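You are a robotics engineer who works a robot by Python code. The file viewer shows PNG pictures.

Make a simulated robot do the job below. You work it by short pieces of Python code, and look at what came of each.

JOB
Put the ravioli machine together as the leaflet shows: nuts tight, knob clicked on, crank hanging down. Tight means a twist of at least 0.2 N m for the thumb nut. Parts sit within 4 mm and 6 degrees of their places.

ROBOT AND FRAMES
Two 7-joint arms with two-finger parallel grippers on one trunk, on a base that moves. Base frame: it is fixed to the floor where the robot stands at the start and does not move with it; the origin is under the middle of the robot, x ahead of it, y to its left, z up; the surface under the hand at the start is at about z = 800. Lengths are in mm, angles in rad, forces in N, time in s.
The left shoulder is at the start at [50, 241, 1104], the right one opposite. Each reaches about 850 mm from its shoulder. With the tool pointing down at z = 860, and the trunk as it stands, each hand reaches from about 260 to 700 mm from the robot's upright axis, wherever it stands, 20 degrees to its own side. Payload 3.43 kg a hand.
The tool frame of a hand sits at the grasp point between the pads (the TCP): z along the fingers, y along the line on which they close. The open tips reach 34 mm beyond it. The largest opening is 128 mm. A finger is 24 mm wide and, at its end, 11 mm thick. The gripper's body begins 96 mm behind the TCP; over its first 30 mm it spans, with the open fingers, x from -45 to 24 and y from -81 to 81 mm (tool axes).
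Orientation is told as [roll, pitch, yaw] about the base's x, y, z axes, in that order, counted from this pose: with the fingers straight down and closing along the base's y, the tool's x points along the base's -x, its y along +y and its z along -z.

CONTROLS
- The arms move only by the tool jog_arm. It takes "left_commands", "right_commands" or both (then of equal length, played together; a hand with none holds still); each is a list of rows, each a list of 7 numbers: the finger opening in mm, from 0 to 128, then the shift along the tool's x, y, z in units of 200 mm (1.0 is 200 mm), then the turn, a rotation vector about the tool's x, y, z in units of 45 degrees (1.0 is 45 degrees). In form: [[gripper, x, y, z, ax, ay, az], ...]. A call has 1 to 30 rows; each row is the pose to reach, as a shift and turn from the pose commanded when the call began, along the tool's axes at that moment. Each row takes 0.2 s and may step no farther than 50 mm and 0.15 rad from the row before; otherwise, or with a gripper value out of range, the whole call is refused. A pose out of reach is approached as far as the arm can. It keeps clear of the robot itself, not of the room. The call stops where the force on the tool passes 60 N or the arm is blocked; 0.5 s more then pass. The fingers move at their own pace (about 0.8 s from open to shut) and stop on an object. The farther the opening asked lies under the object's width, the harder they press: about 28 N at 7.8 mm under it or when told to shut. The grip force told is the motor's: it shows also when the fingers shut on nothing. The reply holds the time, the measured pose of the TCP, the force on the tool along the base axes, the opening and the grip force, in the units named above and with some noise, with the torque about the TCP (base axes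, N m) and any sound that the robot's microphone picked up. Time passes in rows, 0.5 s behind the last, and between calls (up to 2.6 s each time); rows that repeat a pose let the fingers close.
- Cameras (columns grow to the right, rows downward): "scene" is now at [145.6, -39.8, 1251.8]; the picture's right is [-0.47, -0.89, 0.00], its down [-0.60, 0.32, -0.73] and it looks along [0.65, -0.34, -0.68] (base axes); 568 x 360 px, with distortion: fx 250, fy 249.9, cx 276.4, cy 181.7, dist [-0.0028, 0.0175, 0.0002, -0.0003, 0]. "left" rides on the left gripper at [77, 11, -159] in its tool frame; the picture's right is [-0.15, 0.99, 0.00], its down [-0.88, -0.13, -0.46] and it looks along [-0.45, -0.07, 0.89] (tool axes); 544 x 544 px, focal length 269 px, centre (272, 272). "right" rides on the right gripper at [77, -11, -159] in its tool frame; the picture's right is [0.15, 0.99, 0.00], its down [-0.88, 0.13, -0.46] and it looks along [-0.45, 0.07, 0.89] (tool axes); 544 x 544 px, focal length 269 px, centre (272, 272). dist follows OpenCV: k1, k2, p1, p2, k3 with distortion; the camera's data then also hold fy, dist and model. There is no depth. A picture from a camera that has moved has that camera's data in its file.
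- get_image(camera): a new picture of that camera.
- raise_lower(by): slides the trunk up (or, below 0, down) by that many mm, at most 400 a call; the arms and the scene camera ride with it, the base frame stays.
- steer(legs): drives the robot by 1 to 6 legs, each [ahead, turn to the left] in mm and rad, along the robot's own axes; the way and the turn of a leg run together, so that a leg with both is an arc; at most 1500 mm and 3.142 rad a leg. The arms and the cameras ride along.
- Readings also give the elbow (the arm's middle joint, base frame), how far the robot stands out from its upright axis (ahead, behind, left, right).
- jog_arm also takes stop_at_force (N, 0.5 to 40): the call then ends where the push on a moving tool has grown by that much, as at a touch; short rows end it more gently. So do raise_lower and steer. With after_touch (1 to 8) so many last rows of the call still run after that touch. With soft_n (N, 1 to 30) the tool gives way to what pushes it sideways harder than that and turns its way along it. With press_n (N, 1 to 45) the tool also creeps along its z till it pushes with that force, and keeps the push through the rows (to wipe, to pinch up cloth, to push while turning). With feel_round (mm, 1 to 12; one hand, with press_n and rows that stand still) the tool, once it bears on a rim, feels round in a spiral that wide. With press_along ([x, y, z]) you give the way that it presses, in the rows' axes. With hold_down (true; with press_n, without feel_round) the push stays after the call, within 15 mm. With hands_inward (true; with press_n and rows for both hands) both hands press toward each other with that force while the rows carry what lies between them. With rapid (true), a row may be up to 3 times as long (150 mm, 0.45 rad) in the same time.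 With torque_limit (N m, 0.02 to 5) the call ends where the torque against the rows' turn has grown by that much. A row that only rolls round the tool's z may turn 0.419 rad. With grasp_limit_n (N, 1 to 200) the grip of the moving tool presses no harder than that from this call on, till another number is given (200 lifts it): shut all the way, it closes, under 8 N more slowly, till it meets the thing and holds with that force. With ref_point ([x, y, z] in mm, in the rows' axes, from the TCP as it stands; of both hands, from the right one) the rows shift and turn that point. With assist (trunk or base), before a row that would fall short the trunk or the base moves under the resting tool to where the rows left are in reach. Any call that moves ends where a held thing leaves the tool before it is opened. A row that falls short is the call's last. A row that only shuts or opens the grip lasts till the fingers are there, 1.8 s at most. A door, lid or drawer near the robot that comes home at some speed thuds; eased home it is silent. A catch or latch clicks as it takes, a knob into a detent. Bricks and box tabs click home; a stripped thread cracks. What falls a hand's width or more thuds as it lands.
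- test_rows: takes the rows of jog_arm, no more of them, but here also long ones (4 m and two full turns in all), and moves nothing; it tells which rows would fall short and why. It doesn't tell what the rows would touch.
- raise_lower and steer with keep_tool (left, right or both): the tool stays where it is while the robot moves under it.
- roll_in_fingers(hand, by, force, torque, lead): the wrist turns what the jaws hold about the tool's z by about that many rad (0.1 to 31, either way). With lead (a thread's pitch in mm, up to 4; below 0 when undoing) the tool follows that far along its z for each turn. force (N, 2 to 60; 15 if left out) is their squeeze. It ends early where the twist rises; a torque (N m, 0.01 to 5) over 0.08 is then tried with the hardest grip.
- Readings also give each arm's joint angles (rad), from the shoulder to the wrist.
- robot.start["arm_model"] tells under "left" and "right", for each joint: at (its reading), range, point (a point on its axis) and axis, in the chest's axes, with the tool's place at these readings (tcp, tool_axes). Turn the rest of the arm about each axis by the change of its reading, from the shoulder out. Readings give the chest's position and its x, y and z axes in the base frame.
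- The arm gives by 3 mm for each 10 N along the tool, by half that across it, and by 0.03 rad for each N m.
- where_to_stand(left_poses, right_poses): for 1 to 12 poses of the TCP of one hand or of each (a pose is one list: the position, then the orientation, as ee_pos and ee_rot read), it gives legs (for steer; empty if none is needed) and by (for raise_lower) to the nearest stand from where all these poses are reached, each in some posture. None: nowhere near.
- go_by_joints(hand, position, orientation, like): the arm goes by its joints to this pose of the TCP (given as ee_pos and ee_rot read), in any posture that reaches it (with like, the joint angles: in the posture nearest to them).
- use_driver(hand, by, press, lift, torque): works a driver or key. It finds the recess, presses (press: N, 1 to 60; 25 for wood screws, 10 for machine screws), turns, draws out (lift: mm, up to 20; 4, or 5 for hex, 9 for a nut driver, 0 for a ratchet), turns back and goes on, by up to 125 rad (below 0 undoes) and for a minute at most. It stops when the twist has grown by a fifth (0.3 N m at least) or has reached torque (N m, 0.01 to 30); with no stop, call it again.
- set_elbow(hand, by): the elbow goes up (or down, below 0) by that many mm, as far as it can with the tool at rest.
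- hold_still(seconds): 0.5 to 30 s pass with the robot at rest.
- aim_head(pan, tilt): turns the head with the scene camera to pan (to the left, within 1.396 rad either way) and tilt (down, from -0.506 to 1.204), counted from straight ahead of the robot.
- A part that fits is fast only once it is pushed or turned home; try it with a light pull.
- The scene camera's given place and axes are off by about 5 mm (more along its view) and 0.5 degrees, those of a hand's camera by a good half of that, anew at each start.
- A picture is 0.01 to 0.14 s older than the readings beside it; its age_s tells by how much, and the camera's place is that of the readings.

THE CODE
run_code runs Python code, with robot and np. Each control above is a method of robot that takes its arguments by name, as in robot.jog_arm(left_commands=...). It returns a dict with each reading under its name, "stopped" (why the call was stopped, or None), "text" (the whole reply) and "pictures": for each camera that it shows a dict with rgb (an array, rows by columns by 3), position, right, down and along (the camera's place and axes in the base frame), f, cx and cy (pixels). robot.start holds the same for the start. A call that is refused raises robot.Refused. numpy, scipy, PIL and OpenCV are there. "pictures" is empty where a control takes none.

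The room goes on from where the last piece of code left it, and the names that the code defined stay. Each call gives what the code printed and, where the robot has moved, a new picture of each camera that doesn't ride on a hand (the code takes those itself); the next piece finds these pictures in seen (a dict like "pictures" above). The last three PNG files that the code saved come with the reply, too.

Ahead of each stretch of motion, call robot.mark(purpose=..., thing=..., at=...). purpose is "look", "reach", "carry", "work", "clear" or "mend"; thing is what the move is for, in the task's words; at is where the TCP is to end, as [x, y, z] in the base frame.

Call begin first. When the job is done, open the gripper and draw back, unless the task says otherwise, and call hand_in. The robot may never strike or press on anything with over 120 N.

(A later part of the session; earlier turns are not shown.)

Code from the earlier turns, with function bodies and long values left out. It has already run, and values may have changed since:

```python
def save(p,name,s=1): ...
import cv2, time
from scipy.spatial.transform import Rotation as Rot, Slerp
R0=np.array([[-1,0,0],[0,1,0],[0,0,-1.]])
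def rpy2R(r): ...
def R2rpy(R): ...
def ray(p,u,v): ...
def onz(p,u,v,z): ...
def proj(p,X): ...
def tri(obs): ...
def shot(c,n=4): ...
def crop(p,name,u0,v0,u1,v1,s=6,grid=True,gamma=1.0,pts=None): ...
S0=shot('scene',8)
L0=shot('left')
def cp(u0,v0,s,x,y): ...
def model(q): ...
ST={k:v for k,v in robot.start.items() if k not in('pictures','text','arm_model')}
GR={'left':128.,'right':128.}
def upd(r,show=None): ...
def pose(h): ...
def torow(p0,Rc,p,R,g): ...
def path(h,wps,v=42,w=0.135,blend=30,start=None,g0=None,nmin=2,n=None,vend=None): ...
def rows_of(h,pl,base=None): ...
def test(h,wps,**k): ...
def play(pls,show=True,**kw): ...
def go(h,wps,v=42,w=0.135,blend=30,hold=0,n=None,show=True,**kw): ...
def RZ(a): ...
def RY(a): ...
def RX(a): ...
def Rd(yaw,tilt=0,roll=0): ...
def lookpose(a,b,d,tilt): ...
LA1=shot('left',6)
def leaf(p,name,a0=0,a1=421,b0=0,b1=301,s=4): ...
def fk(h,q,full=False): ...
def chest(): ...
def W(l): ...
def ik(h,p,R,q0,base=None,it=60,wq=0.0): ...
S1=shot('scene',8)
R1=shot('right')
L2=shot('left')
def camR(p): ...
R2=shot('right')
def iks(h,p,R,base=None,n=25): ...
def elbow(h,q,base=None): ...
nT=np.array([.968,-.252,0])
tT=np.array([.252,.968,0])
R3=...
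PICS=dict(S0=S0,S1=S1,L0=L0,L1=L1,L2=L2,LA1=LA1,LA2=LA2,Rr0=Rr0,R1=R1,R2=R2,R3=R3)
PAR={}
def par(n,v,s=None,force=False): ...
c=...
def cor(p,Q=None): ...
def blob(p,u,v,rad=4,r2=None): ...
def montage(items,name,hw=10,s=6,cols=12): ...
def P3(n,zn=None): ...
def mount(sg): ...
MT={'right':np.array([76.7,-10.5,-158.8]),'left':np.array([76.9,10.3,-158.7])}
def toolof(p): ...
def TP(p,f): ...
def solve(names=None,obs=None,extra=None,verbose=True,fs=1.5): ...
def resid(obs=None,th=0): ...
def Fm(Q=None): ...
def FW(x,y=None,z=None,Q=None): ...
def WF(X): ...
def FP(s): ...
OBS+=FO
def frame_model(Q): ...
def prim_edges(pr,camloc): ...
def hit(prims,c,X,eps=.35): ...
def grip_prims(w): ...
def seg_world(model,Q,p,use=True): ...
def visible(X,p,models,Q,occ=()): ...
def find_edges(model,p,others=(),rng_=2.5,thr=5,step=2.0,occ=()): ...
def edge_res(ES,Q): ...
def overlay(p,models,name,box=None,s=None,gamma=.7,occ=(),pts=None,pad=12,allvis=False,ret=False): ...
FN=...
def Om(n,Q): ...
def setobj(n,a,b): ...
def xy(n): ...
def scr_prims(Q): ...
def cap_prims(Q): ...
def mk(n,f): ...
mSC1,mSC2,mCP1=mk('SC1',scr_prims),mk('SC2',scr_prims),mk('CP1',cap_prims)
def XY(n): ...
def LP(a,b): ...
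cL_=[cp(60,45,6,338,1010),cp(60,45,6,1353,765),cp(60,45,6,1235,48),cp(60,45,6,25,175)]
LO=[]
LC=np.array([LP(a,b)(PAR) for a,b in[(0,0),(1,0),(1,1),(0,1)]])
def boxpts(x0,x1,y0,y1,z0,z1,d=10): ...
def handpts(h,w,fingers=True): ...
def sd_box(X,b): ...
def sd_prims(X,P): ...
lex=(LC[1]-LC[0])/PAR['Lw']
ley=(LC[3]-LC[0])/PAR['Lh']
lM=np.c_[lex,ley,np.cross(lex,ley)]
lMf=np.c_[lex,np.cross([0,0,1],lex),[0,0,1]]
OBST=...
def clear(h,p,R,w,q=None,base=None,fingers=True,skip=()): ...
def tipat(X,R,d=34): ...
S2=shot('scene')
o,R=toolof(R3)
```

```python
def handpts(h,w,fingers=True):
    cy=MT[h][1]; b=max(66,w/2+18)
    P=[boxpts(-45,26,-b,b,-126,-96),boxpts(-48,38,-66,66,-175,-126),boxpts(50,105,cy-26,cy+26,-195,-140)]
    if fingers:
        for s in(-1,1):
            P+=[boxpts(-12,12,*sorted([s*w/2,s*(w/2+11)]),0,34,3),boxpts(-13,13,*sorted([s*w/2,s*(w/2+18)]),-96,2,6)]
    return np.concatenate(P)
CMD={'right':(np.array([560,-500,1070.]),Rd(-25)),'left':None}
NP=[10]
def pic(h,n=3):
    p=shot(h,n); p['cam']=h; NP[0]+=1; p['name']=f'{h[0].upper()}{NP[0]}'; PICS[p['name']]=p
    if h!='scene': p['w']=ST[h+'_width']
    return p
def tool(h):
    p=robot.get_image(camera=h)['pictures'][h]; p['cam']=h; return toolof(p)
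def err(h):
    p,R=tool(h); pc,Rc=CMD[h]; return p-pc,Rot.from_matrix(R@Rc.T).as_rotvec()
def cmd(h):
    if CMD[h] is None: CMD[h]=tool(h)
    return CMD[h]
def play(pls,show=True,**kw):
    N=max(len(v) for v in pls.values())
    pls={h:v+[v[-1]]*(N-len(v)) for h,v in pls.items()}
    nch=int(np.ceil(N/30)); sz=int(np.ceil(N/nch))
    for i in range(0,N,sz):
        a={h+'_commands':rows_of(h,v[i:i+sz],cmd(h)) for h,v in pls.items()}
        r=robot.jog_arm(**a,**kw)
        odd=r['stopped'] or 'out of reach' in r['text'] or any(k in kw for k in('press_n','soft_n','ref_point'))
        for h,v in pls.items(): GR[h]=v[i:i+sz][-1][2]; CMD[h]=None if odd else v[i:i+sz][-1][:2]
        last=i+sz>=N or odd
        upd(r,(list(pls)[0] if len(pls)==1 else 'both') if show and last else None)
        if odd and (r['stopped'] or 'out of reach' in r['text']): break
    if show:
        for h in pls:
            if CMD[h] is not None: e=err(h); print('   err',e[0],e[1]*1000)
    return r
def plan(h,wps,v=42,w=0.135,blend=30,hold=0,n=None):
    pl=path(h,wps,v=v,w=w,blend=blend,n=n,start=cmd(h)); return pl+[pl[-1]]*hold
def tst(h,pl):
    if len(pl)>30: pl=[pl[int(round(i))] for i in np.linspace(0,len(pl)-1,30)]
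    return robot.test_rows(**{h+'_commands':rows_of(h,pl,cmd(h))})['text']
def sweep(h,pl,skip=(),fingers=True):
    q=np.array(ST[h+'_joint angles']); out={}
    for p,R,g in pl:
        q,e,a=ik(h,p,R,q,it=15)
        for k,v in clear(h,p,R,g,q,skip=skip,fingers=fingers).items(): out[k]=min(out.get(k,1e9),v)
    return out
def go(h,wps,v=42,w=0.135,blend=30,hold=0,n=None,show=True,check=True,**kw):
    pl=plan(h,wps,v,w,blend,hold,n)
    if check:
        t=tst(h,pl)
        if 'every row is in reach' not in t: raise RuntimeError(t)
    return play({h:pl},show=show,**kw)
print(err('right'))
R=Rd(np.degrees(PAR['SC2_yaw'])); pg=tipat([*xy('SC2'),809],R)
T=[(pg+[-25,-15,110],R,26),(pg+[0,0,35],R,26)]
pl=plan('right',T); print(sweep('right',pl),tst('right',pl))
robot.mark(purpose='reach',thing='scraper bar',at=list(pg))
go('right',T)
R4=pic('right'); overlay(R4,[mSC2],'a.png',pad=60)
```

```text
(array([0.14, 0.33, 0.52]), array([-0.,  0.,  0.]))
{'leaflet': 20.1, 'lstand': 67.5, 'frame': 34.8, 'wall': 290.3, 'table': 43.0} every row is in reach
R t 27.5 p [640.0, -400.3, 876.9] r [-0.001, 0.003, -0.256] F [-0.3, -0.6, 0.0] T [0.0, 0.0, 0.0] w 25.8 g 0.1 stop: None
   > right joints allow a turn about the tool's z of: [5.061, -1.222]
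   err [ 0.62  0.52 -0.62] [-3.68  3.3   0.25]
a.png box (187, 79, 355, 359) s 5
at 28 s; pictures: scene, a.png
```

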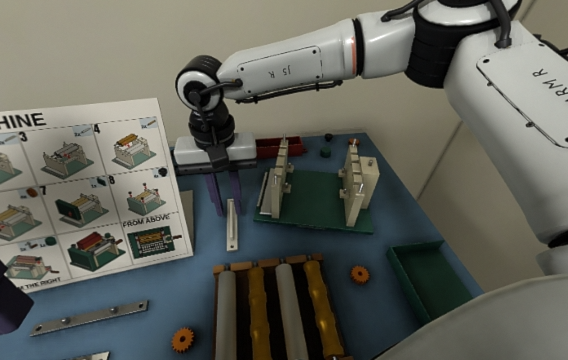

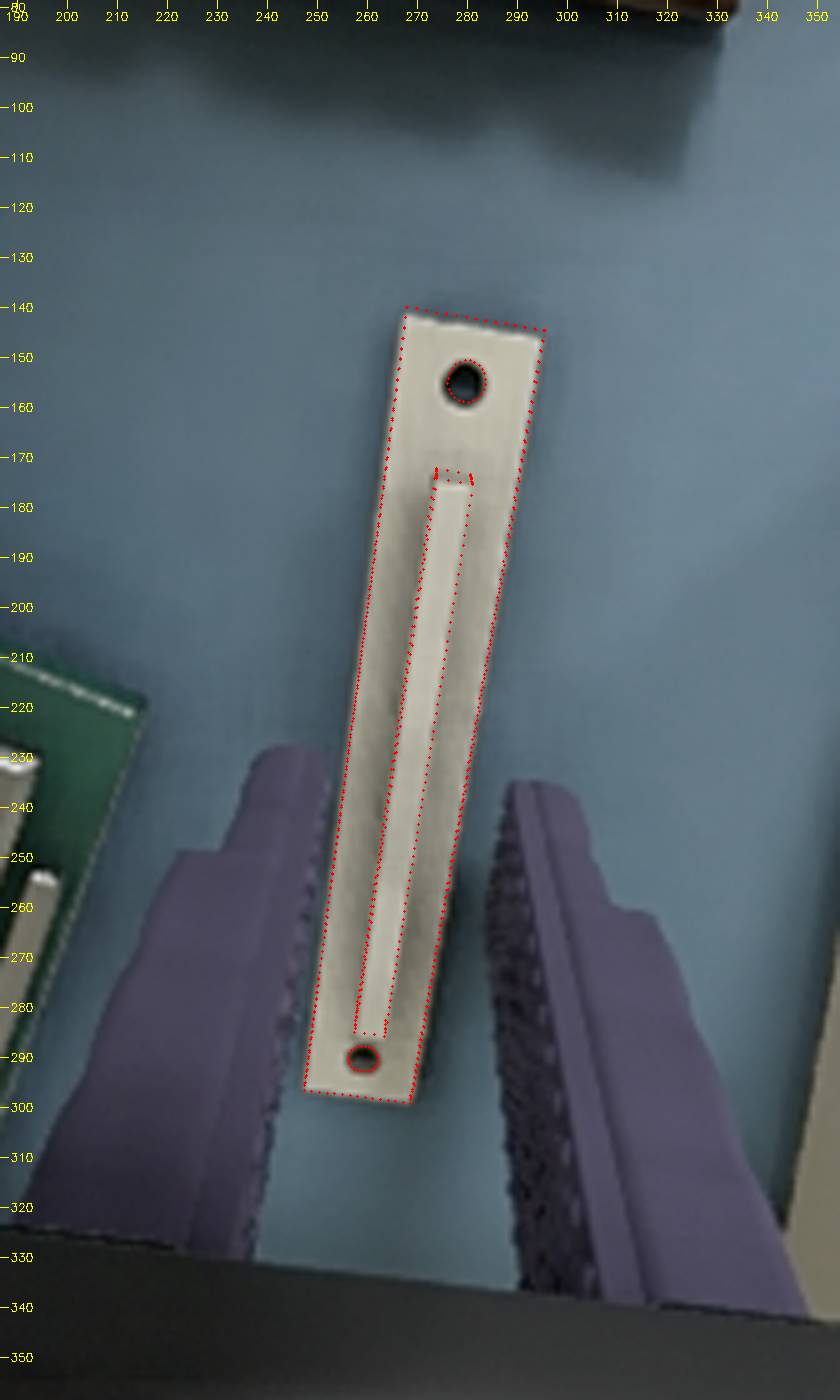

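```python
CAMN=lambda c:[f'{c}_{a}{i}' for a in 'rt' for i in range(3)]
TIPO=[o for o in OBS if o[5].startswith('tip')]
HO=[o for o in OBS if o[5][0].isdigit()]
HN=sorted({o[5].split()[1]+s for o in HO for s in('_x','_y')})+['h_gear','h_scr','h_cap','h_nut']
SETS=[(frame_model,[R1,R2,R3,S1,R4]),(mSC2,[R1,R2,R3,S1,R4]),(mSC1,[R1,R3,L0,L2,S0]),(mCP1,[R1,R3,L0,L2,S1])]
def bigfit(sets,names,its=2,obs=None,k=.5):
    for it in range(its):
        ES=[find_edges(m,p,rng_=1.5 if it<its-1 else 1.2,step=3) for m,ps in sets for p in ps]
        solve(names,obs=TIPO+HO if obs is None else obs,extra=lambda Q:edge_res(ES,Q)*k,fs=.8,verbose=it==its-1)
t0=time.time()
bigfit(SETS,CAMN('right')+CAMN('left')+CAMN('scene')+HN+['tz','fx','fz','fe']+FN+XY('SC1')+XY('SC2')+XY('CP1')+['sL','sW','sT','rL','rW','rH','sh','shr','cL','cW','cT','ch'])
print(time.time()-t0)
overlay(R4,[frame_model,mSC2],'a.png',box=(0,100,330,340))
```

```text
cost 110.0 n 4418
right_r0=0.0047±0.0007; right_r1=0.0050±0.0006; right_r2=0.0010±0.0008; right_t0=2.0±0.3; right_t1=2.2±0.3; right_t2=-1.6±0.4; left_r0=-0.0108±0.0018; left_r1=0.0039±0.0015; left_r2=0.0065±0.0012; left_t0=5.2±0.6; left_t1=-2.4±0.6; left_t2=-0.4±0.8; scene_r0=-0.0003±0.0034; scene_r1=0.0026±0.0027; scene_r2=0.0012±0.0016; scene_t0=5.1±1.6; scene_t1=-1.1±1.9; scene_t2=0.3±0.7; c1a_x=522.7±0.5; c1a_y=-212.0±0.5; c1b_x=548.9±0.6; c1b_y=-66.7±0.7; capA_x=925.0±1.0; capA_y=-235.4±0.9; g1_x=535.6±0.9; g1_y=19.2±0.6; g2_x=444.7±0.3; g2_y=-271.2±0.4; g3_x=428.4±0.4; g3_y=-586.7±0.5; n4_x=857.3±1.5; n4_y=-221.3±1.8; s1a_x=464.2±0.4; s1a_y=-156.4±0.5; s1b_x=494.0±0.7; s1b_y=-34.5±0.7; s2a_x=577.4±0.5; s2a_y=-384.0±0.6; s2b_x=699.4±0.5; s2b_y=-415.9±0.6; h_gear=7.9±0.6; h_scr=2.8±0.6; h_cap=4.8±0.7; h_nut=16.2±2.2; tz=805.3±0.7; fx=11.8±0.2; fz=34.0±0.5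; fe=-0.1±0.3; F_x=636.6±0.3; F_y=-601.3±0.3; F_yaw=-2.0979±0.0011; xi=72.9±0.1; xo=89.1±0.2; yw=82.2±0.3; hw=106.7±0.6; hb=11.6±0.7; xb0=-127.6±0.2; xb1=129.4±0.5; yb=91.7±0.2; xh=122.7±0.4; yh=28.0±0.4; hh=116.2±0.8; y1=19.1±0.4; y2=49.3±0.2; wn=4.5±0.2; xl=53.3±0.4; yl=34.4±0.4; wl=10.4±0.4; hl=61.4±1.0; xg0=-117.0±0.2; yg=77.9±0.4; hg=15.8±0.8; xr0=-127.1±0.2; xr1=-122.3±0.2; yr=60.7±1.1; SC1_x=479.1±0.3; SC1_y=-95.4±0.4; SC1_yaw=1.3298±0.0030; SC2_x=639.0±0.3; SC2_y=-399.8±0.3; SC2_yaw=-0.2565±0.0015; CP1_x=536.2±0.3; CP1_y=-139.7±0.5; CP1_yaw=1.3913±0.0024; sL=71.5±0.2; sW=11.0±0.1; sT=2.1±0.5; rL=49.3±0.4; rW=2.7±0.1; rH=15.7±0.6; sh=62.8±0.2; shr=3.1±0.1; cL=82.9±0.6; cW=8.1±0.1; cT=5.2±0.5; ch=73.8±0.3
88.84102773666382
a.png box (0, 100, 330, 340) s 4
at 28 s; pictures: a.png
```

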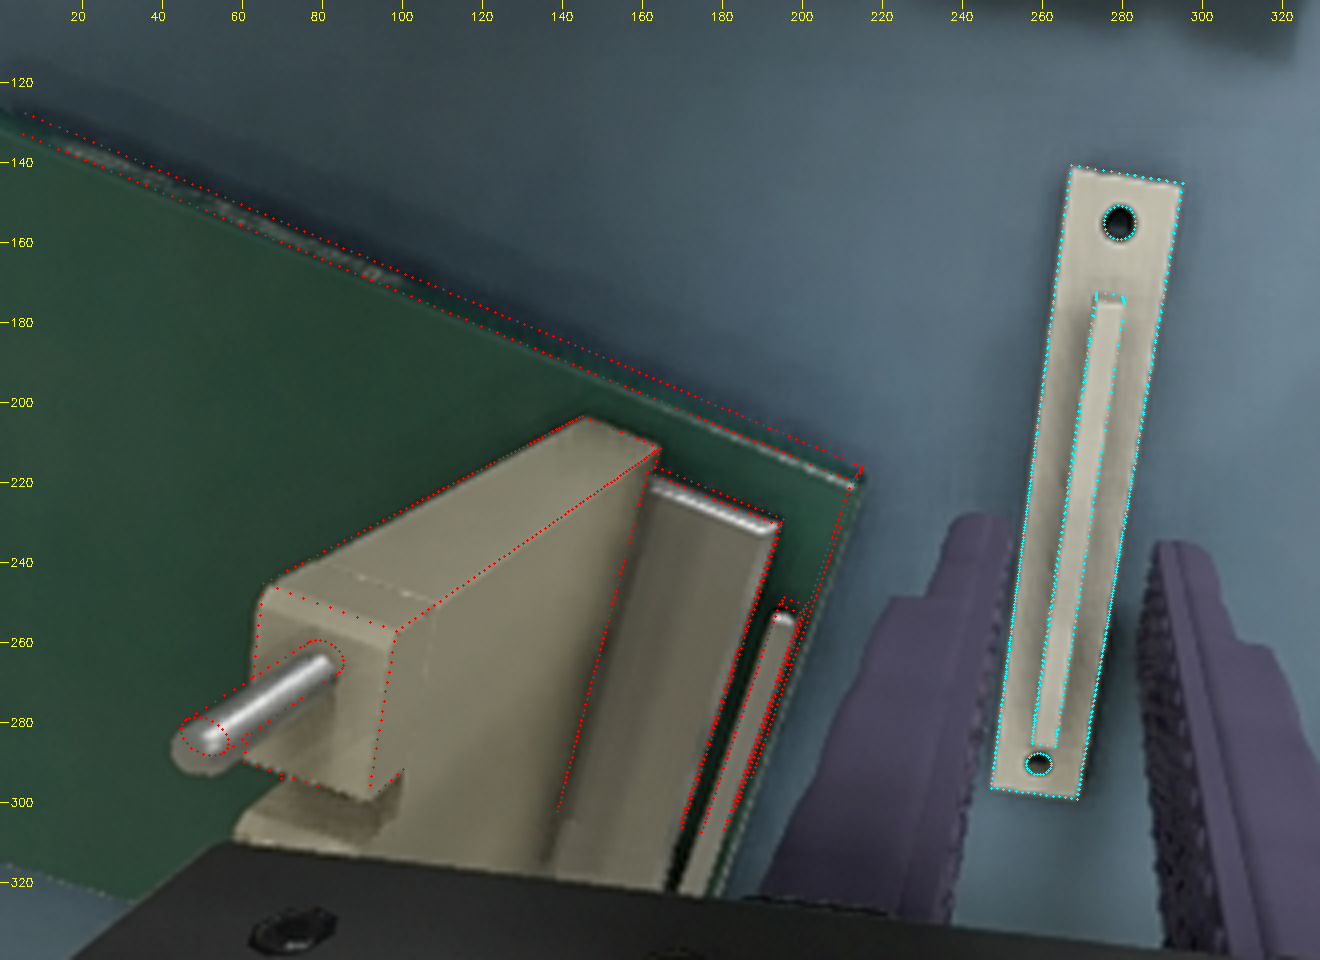

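```python
PAR['ys']=73.8;PAR['xp']=62.9;PAR['ls']=22
FY=np.degrees(PAR['F_yaw'])
R=Rd(np.degrees(PAR['SC2_yaw'])); pg=tipat([*xy('SC2'),810.5],R)
pl=plan('right',[(pg,R,26)],v=20); pl+=[(pg,R,0)]
play({'right':pl})
R5=pic('right'); overlay(R5,[mSC2],'a.png',pad=40)
GRASP={}
def grasp_rel(h,o,M):
    p,R=tool(h); GRASP[h]=(R.T@(o-p),R.T@M); print('in hand',GRASP[h][0],Rot.from_matrix(GRASP[h][1]@R0).as_rotvec()*1000)
grasp_rel('right',*Om('SC2',PAR))
```

```text
R t 29.1 p [638.3, -399.6, 844.7] r [-0.001, 0.003, -0.256] F [0.4, 0.4, -0.1] T [0.02, 0.01, 0.02] w 0.0 g 21.6 stop: None
   > right joints allow a turn about the tool's z of: [4.887, -1.222]
   err [ 0.09 -0.56  1.14] [-1.69  2.27 -0.7 ]
a.png box (215, 102, 338, 272) s 8
in hand [ 0.16  0.61 40.34] [-2.21 -1.77 -0.7 ]
at 29 s; pictures: scene, a.png
```

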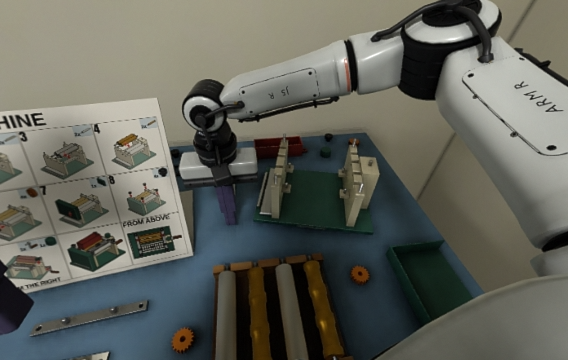

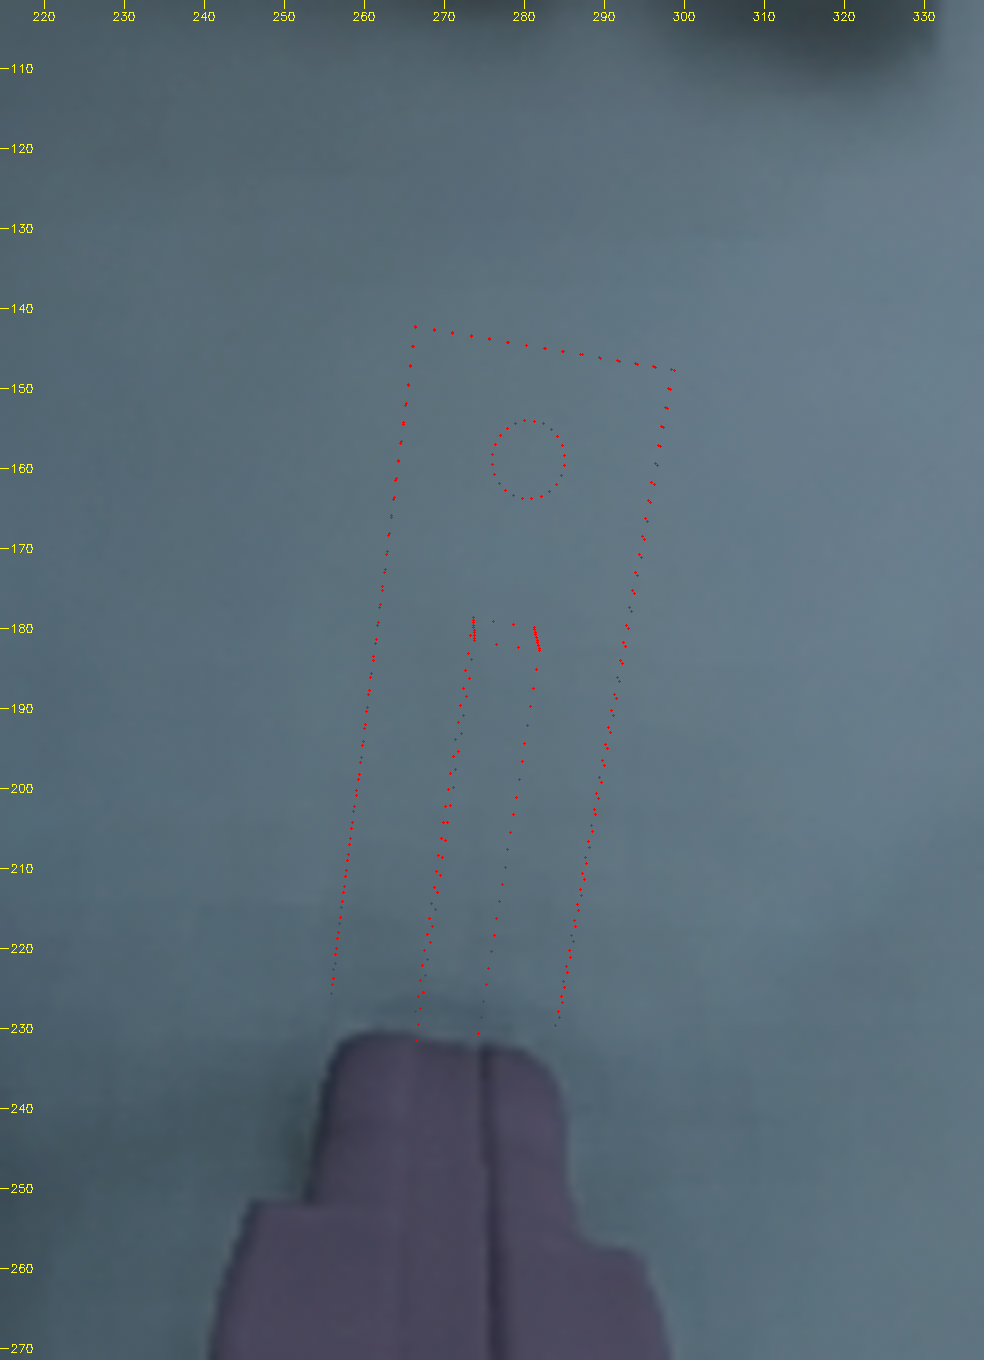

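```python
S3=pic('scene'); L3=pic('left'); R6=pic('right')
save(S3,'a.png',3); save(R6,'b.png',2); save(L3,'c.png',2)
print(ST)
```

```text
{'stopped': None, 'time': 29.1, 'left_ee_pos': [447.5, -128.7, 1061.0], 'left_ee_rot': [-0.004, 0.14, -0.161], 'left_contact_force': [-0.8, -0.3, 0.8], 'left_wrist_torque': [-0.01, 0.01, -0.01], 'left_width': 128.0, 'left_grasp_force': 0.1, 'left_joint angles': [2.07, 0.737, -1.511, 1.95, -0.944, 1.857, -2.087], 'left_elbow': [353.4, 128.2, 1222.6], 'right_ee_pos': [638.3, -399.6, 844.7], 'right_ee_rot': [-0.001, 0.003, -0.256], 'right_contact_force': [0.4, 0.4, -0.1], 'right_wrist_torque': [0.02, 0.01, 0.02], 'right_width': 0.0, 'right_grasp_force': 21.6, 'right_joint angles': [1.806, 0.44, -1.976, 1.555, -1.342, 1.281, -1.752], 'right_elbow': [499.7, -653.4, 1162.1], 'trunk travel left (down, up)': [-275.0, 126.0], 'robot x, y, heading': [130.8, -327.3, 0.1], 'stands out': [543.0, 280.0, 495.0, 427.0], 'chest position': [135.1, -328.8, 1104.0], 'chest axes': [[0.9954, 0.0959, 0.0], [-0.0959, 0.9954, 0.0], [0.0, 0.0, 1.0]], 'head pan, tilt': [-0.483, 0.752], "left joints allow a turn about the tool's z of": [0.873, -5.585], 'cut short': 'leg 3', 'right hand out of reach, approached as far as the arm can': 'row 10 (row 10: joint 1, 2 at its end (1 is at the shoulder); short by 31.0 mm and 0.035 rad)', "right joints allow a turn about the tool's z of": [4.887, -1.222]}
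at 29 s; pictures: a.png, b.png, c.png
```

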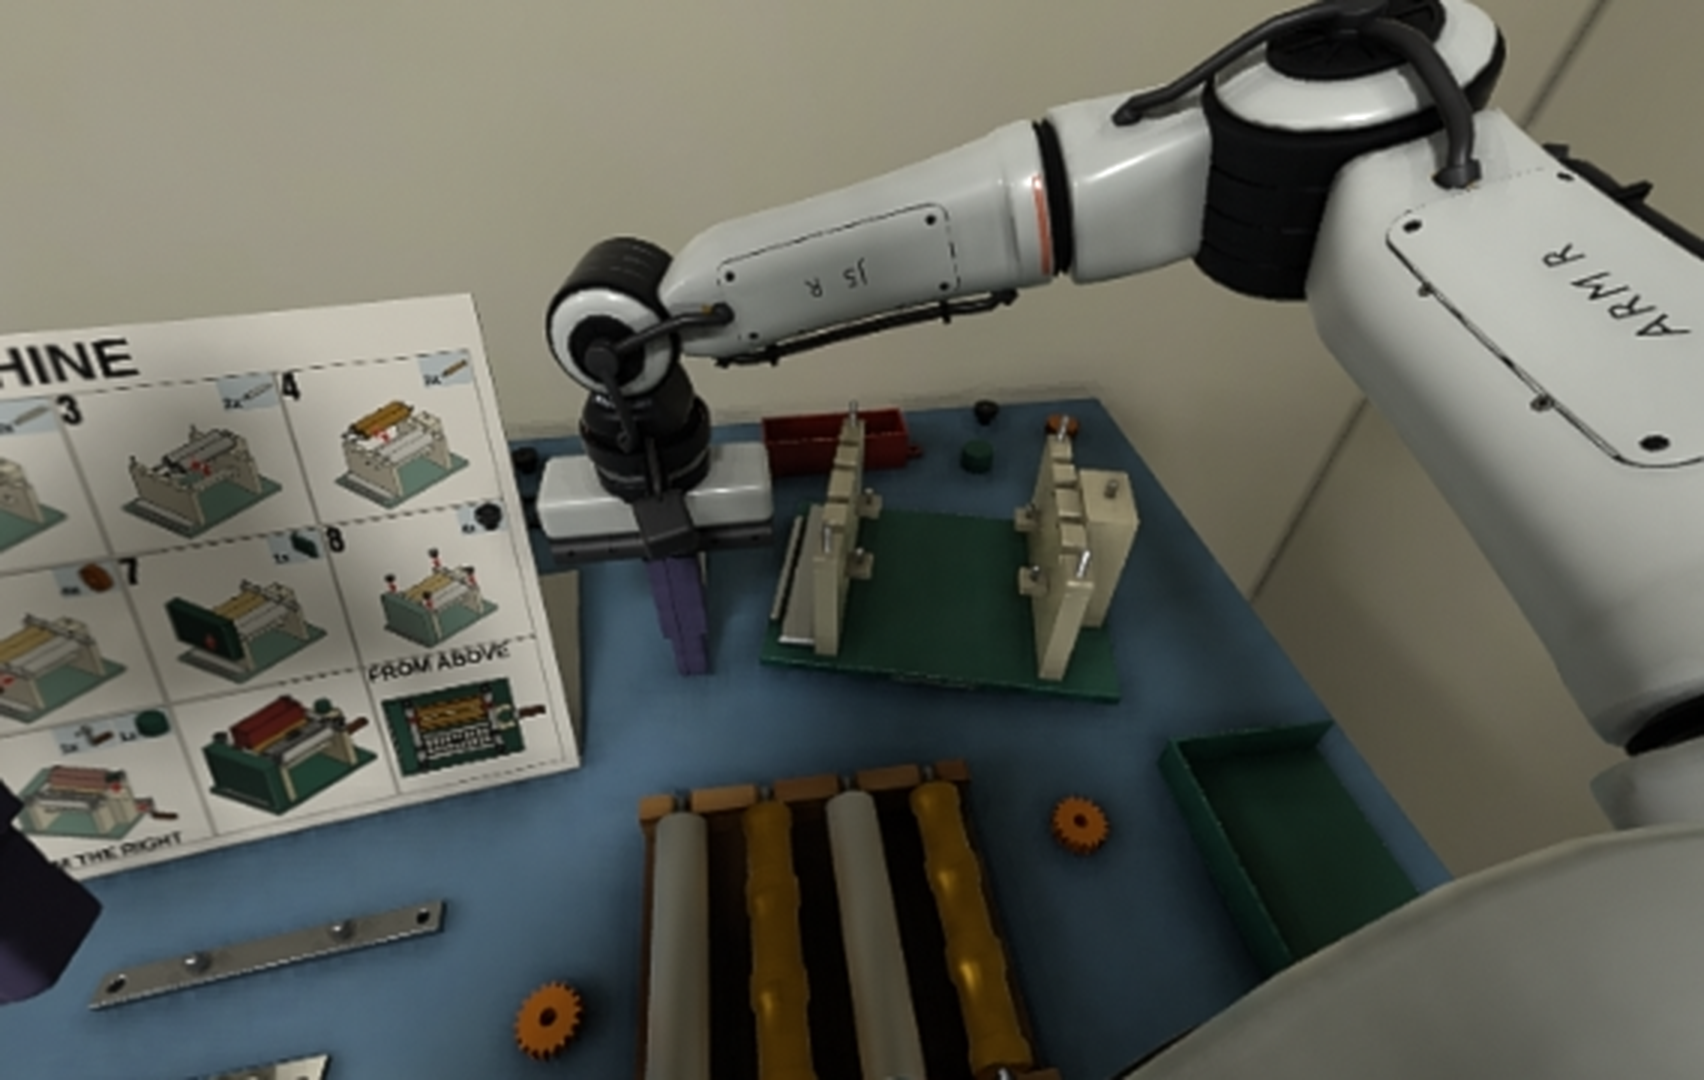

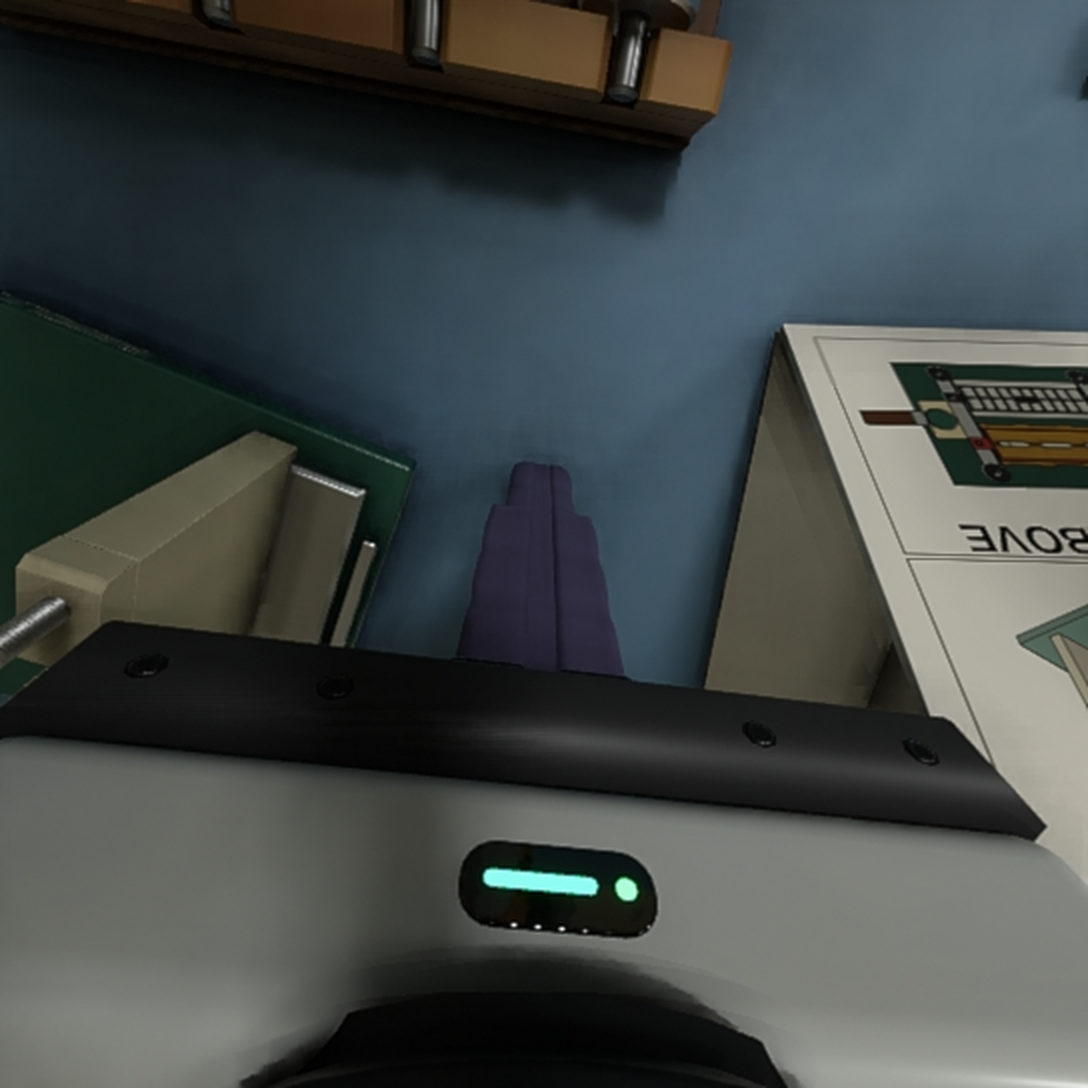

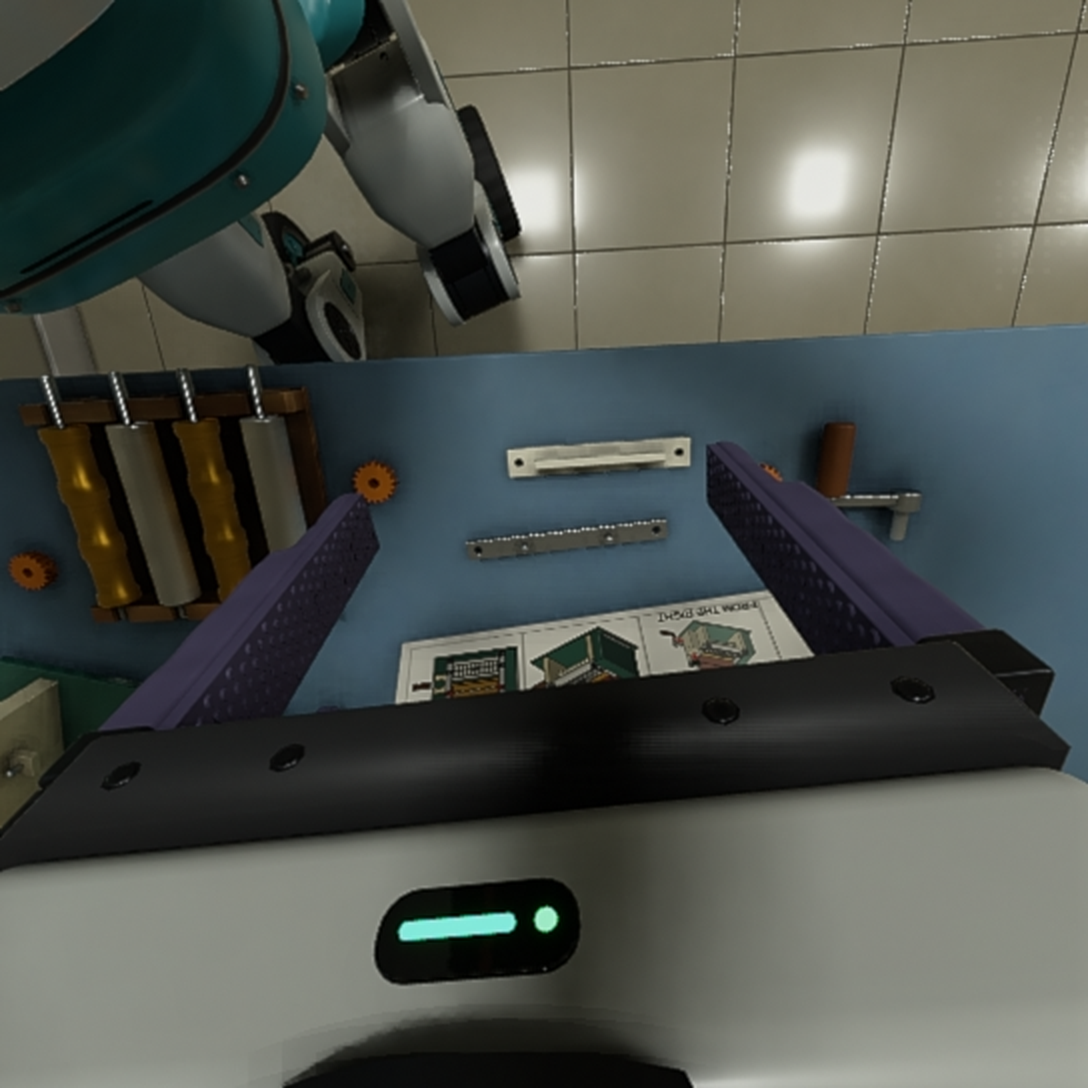

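```python
crop(S3,'b.png',200,165,260,230,16)
p0,R=cmd('right')
T=[(p0+[0,-3,50],R,40),(p0+[45,-35,125],Rd(-15,8),40)]
pl=plan('right',T); print(sweep('right',pl))
robot.mark(purpose='mend',thing='scraper bar',at=list(T[-1][0]))
go('right',T)
R7=pic('right'); save(R7,'a.png',2)
```

```text
{'leaflet': 17.8, 'lstand': 51.0, 'frame': 16.8, 'wall': 258.7, 'table': 18.4}
R t 30.9 p [683.9, -434.0, 970.5] r [-0.001, -0.138, -0.262] F [-0.3, -0.3, 0.6] T [0.01, 0.0, 0.0] w 40.1 g 0.0 stop: None
   > right joints allow a turn about the tool's z of: [5.061, -1.047]
   err [ 0.34 -0.18 -0.22] [-1.9   1.76 -2.28]
at 31 s; pictures: scene, b.png, a.png
```

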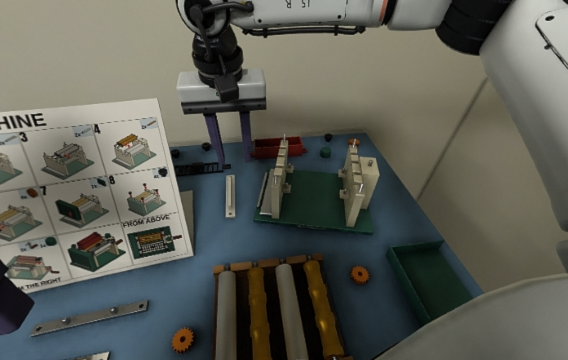

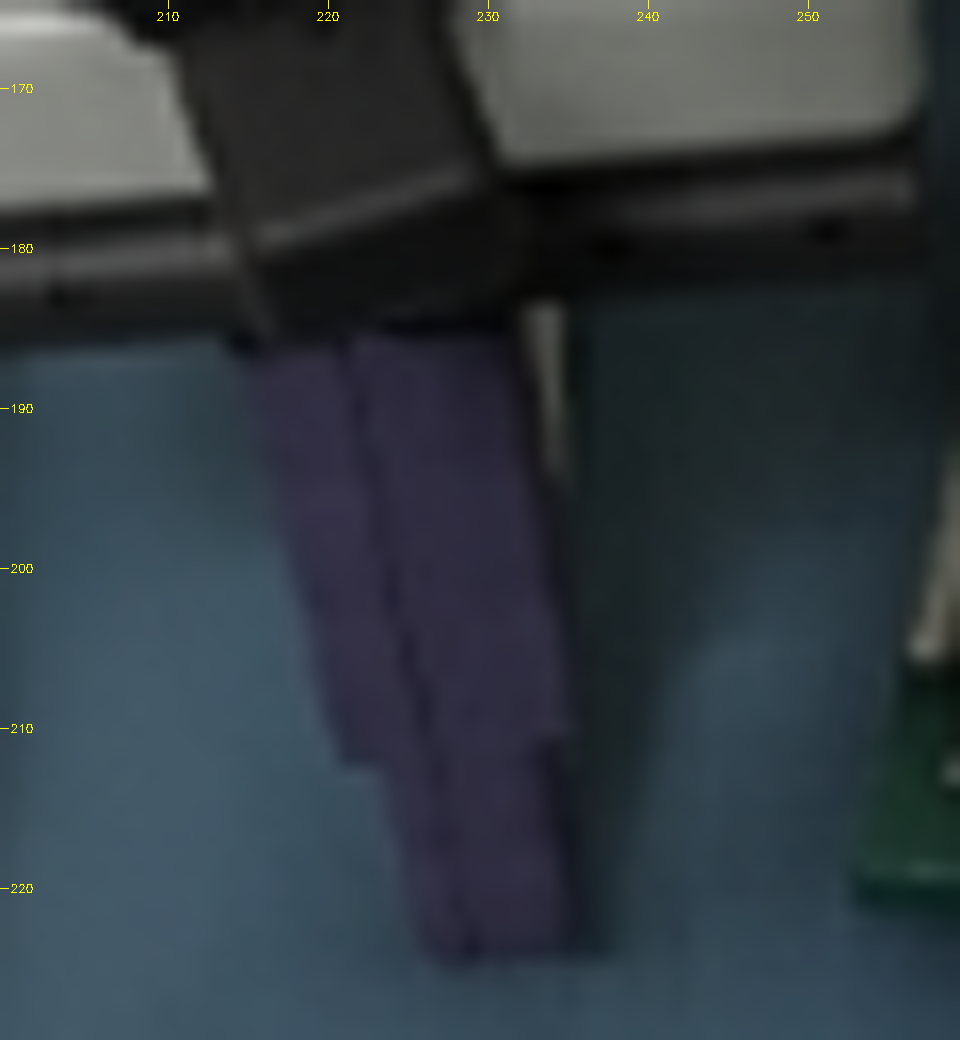

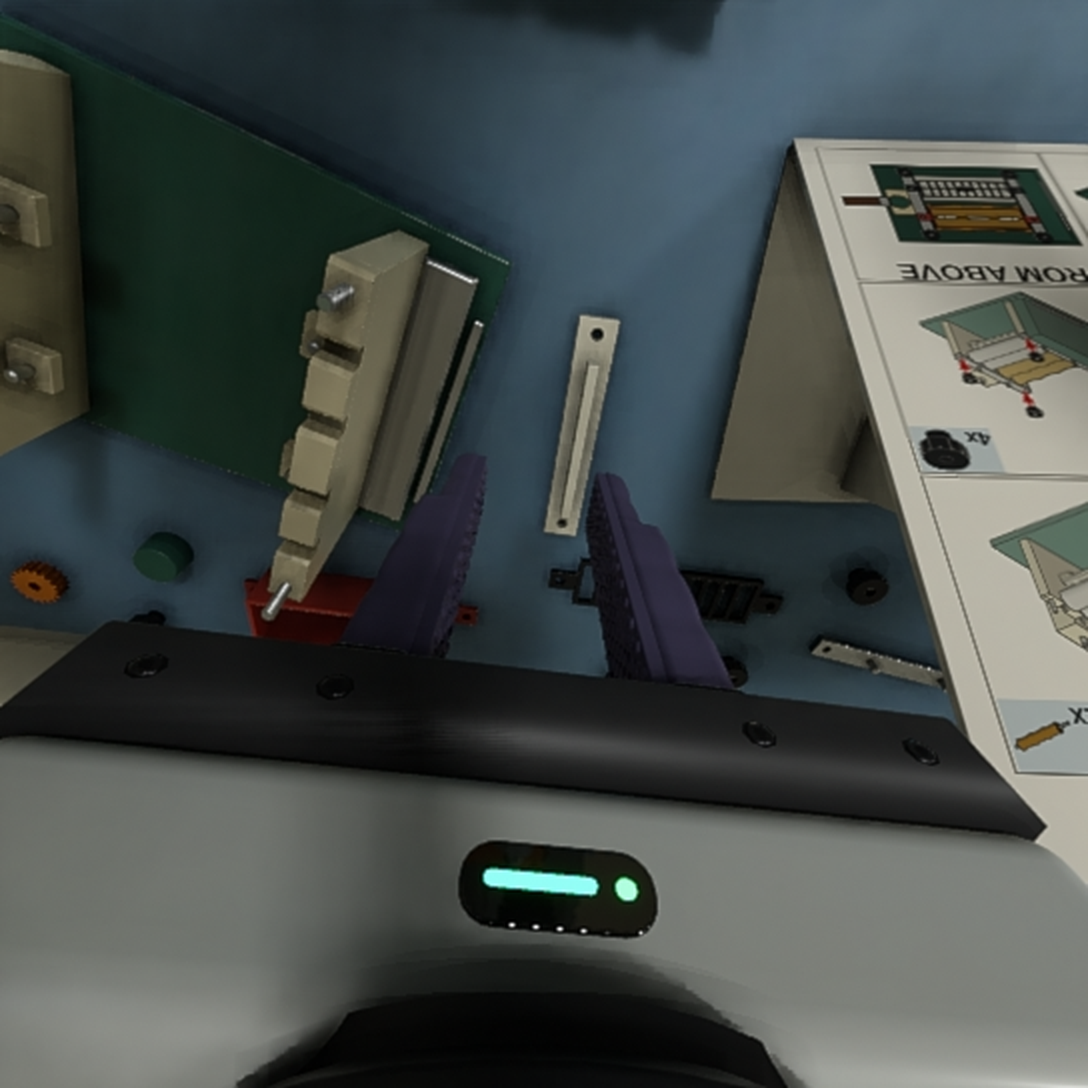

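```python
S4=pic('scene')
pc=cor(R7); a=onz(pc,*blob(R7,298.5,167,3),807.4); b=onz(pc,*blob(R7,281,261,3),807.4); print(a,b,np.linalg.norm(a-b))
setobj('SC3',a,b); mSC3=mk('SC3',scr_prims)
for it in range(2):
    ES=[find_edges(mSC3,R7,rng_=1.5)]; solve(XY('SC3'),obs=[],extra=lambda Q:edge_res(ES,Q),fs=.8,verbose=it==1)
overlay(R7,[frame_model,mSC3],'a.png',box=(0,0,330,330))
R=Rd(np.degrees(PAR['SC3_yaw'])); pg=tipat([*xy('SC3'),812],R)
T=[(pg+[-3,0,50],R,36),(pg,R,36)]
pl=plan('right',T); print(sweep('right',pl),tst('right',pl))
```

```text
[ 663.68 -402.43  807.4 ] [ 784.39 -433.7   807.4 ] 124.69614841041094
cost 24.2 n 369
SC3_x=724.5±0.1; SC3_y=-418.1±0.1; SC3_yaw=-0.2531±0.0014
a.png box (0, 0, 330, 330) s 4
{'leaflet': 18.1, 'lstand': 58.1, 'frame': 43.8, 'wall': 203.3, 'table': 11.0} every row is in reach
at 31 s; pictures: scene, a.png
```

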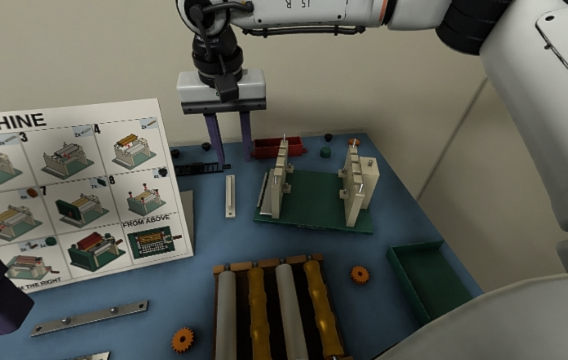

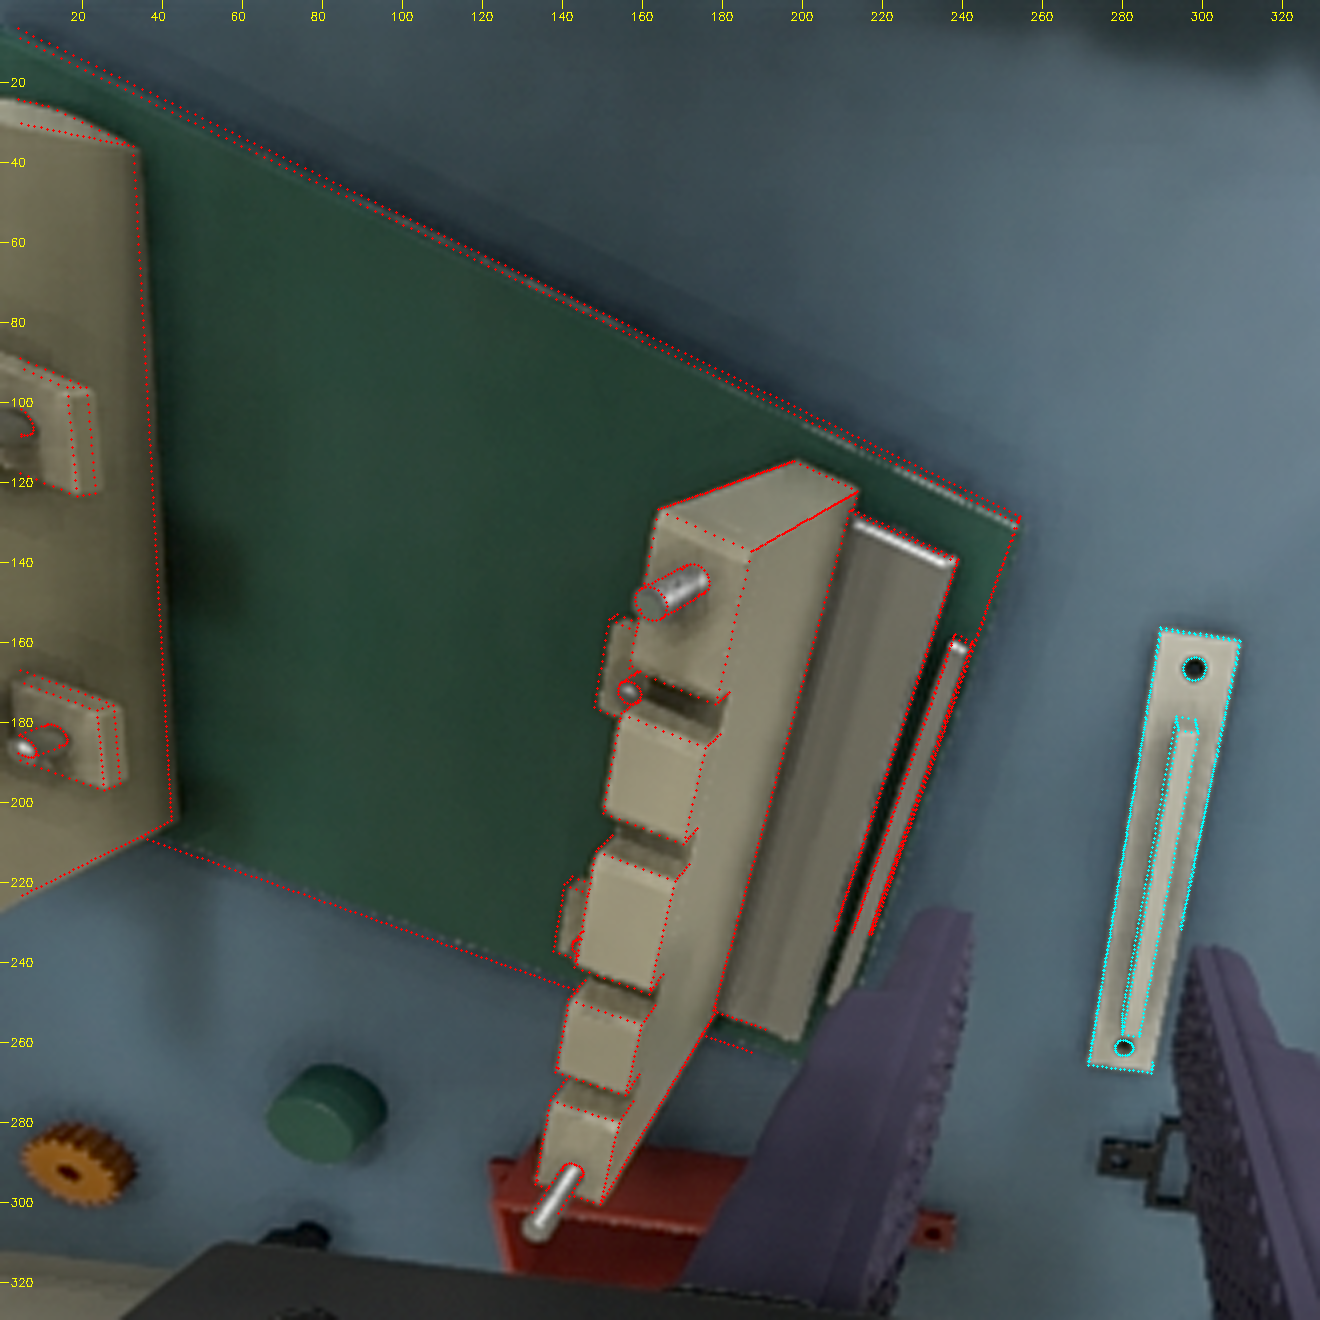

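```python
robot.mark(purpose='mend',thing='scraper bar',at=list(pg-[0,0,8]))
go('right',T)
r=go('right',[(pg-[0,0,14],R,36)],v=1.6,stop_at_force=3)
print(tool('right')[0]); R8=pic('right'); overlay(R8,[mSC3],'a.png',pad=40)
```

```text
R t 32.4 p [725.2, -418.9, 846.2] r [-0.001, -0.001, -0.255] F [0.4, 0.6, -0.3] T [0.0, -0.02, 0.01] w 36.4 g 0.1 stop: None
   > right joints allow a turn about the tool's z of: [5.236, -0.873]
   err [ 1.25 -0.1   1.49] [-0.58 -2.39 -3.62]
R t 35.2 p [724.4, -418.0, 833.3] r [-0.001, -0.001, -0.255] F [0.4, 0.0, -0.4] T [0.01, 0.01, 0.0] w 36.4 g 0.0 stop: stopped in row 11 (right hand): the force on the tool changed by as much as was asked; the commanded pose now lies on the row's line, as far along as the tool got
   > right joints allow a turn about the tool's z of: [5.236, -0.873]
   > stopped in row 11 (right hand): the force on the tool changed by as much as was asked; the commanded pose now lies on the row's line, as far along as the tool got
[ 724.35 -418.    834.45]
a.png box (203, 103, 339, 358) s 5
at 35 s; pictures: scene, a.png
```

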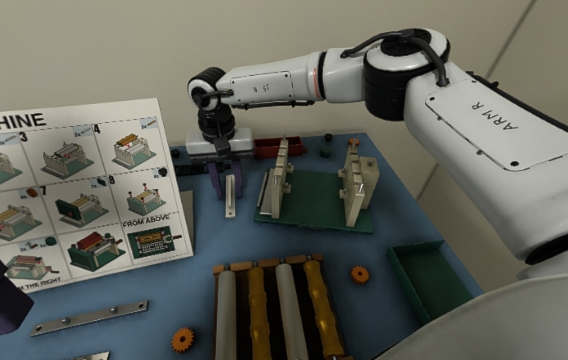

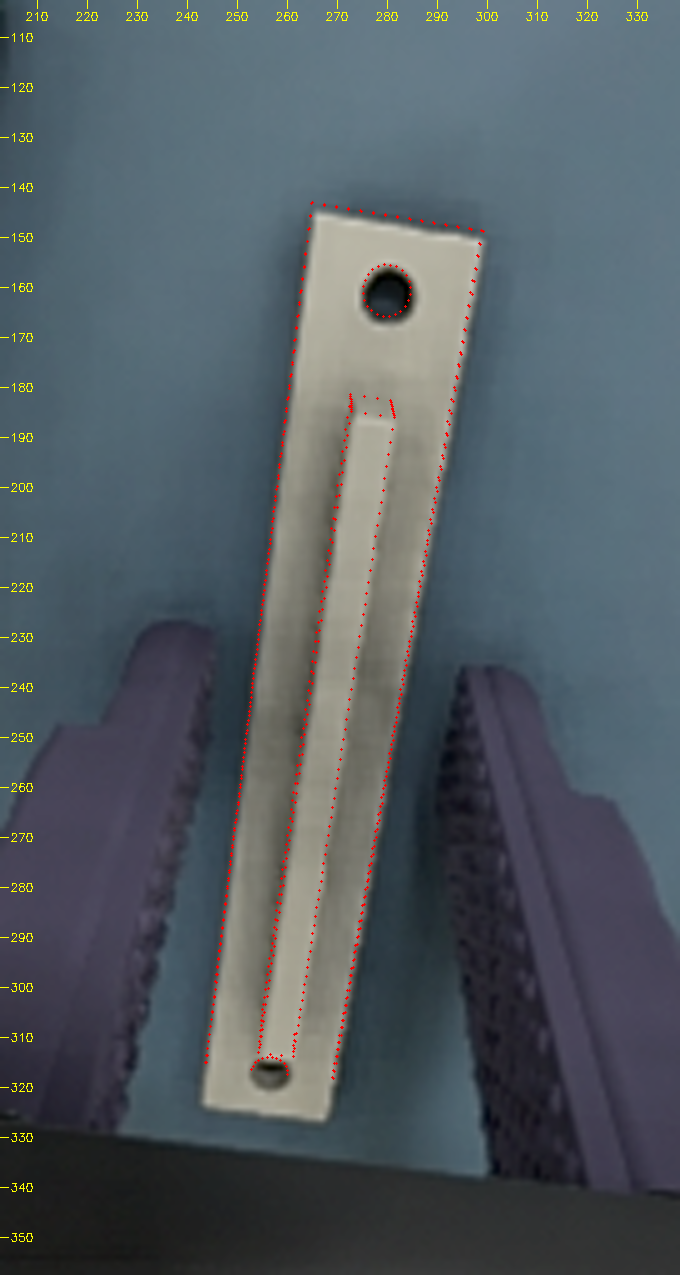

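```python
p0,R=cmd('right'); p1=p0+[0,0,1.0]
play({'right':[(p1,R,36),(p1,R,0)]},grasp_limit_n=7)
R9=pic('right'); overlay(R9,[mSC3],'a.png',pad=40)
```

```text
R t 37.0 p [723.7, -418.4, 834.4] r [-0.001, -0.001, -0.255] F [0.2, -0.3, -0.8] T [0.03, 0.01, 0.02] w 21.5 g 7.5 stop: None
   > right joints allow a turn about the tool's z of: [5.236, -0.873]
   err [ 0.01 -1.03 -0.1 ] [ 1.09  1.15 -1.34]
a.png box (204, 102, 340, 358) s 5
at 37 s; pictures: scene, a.png
```

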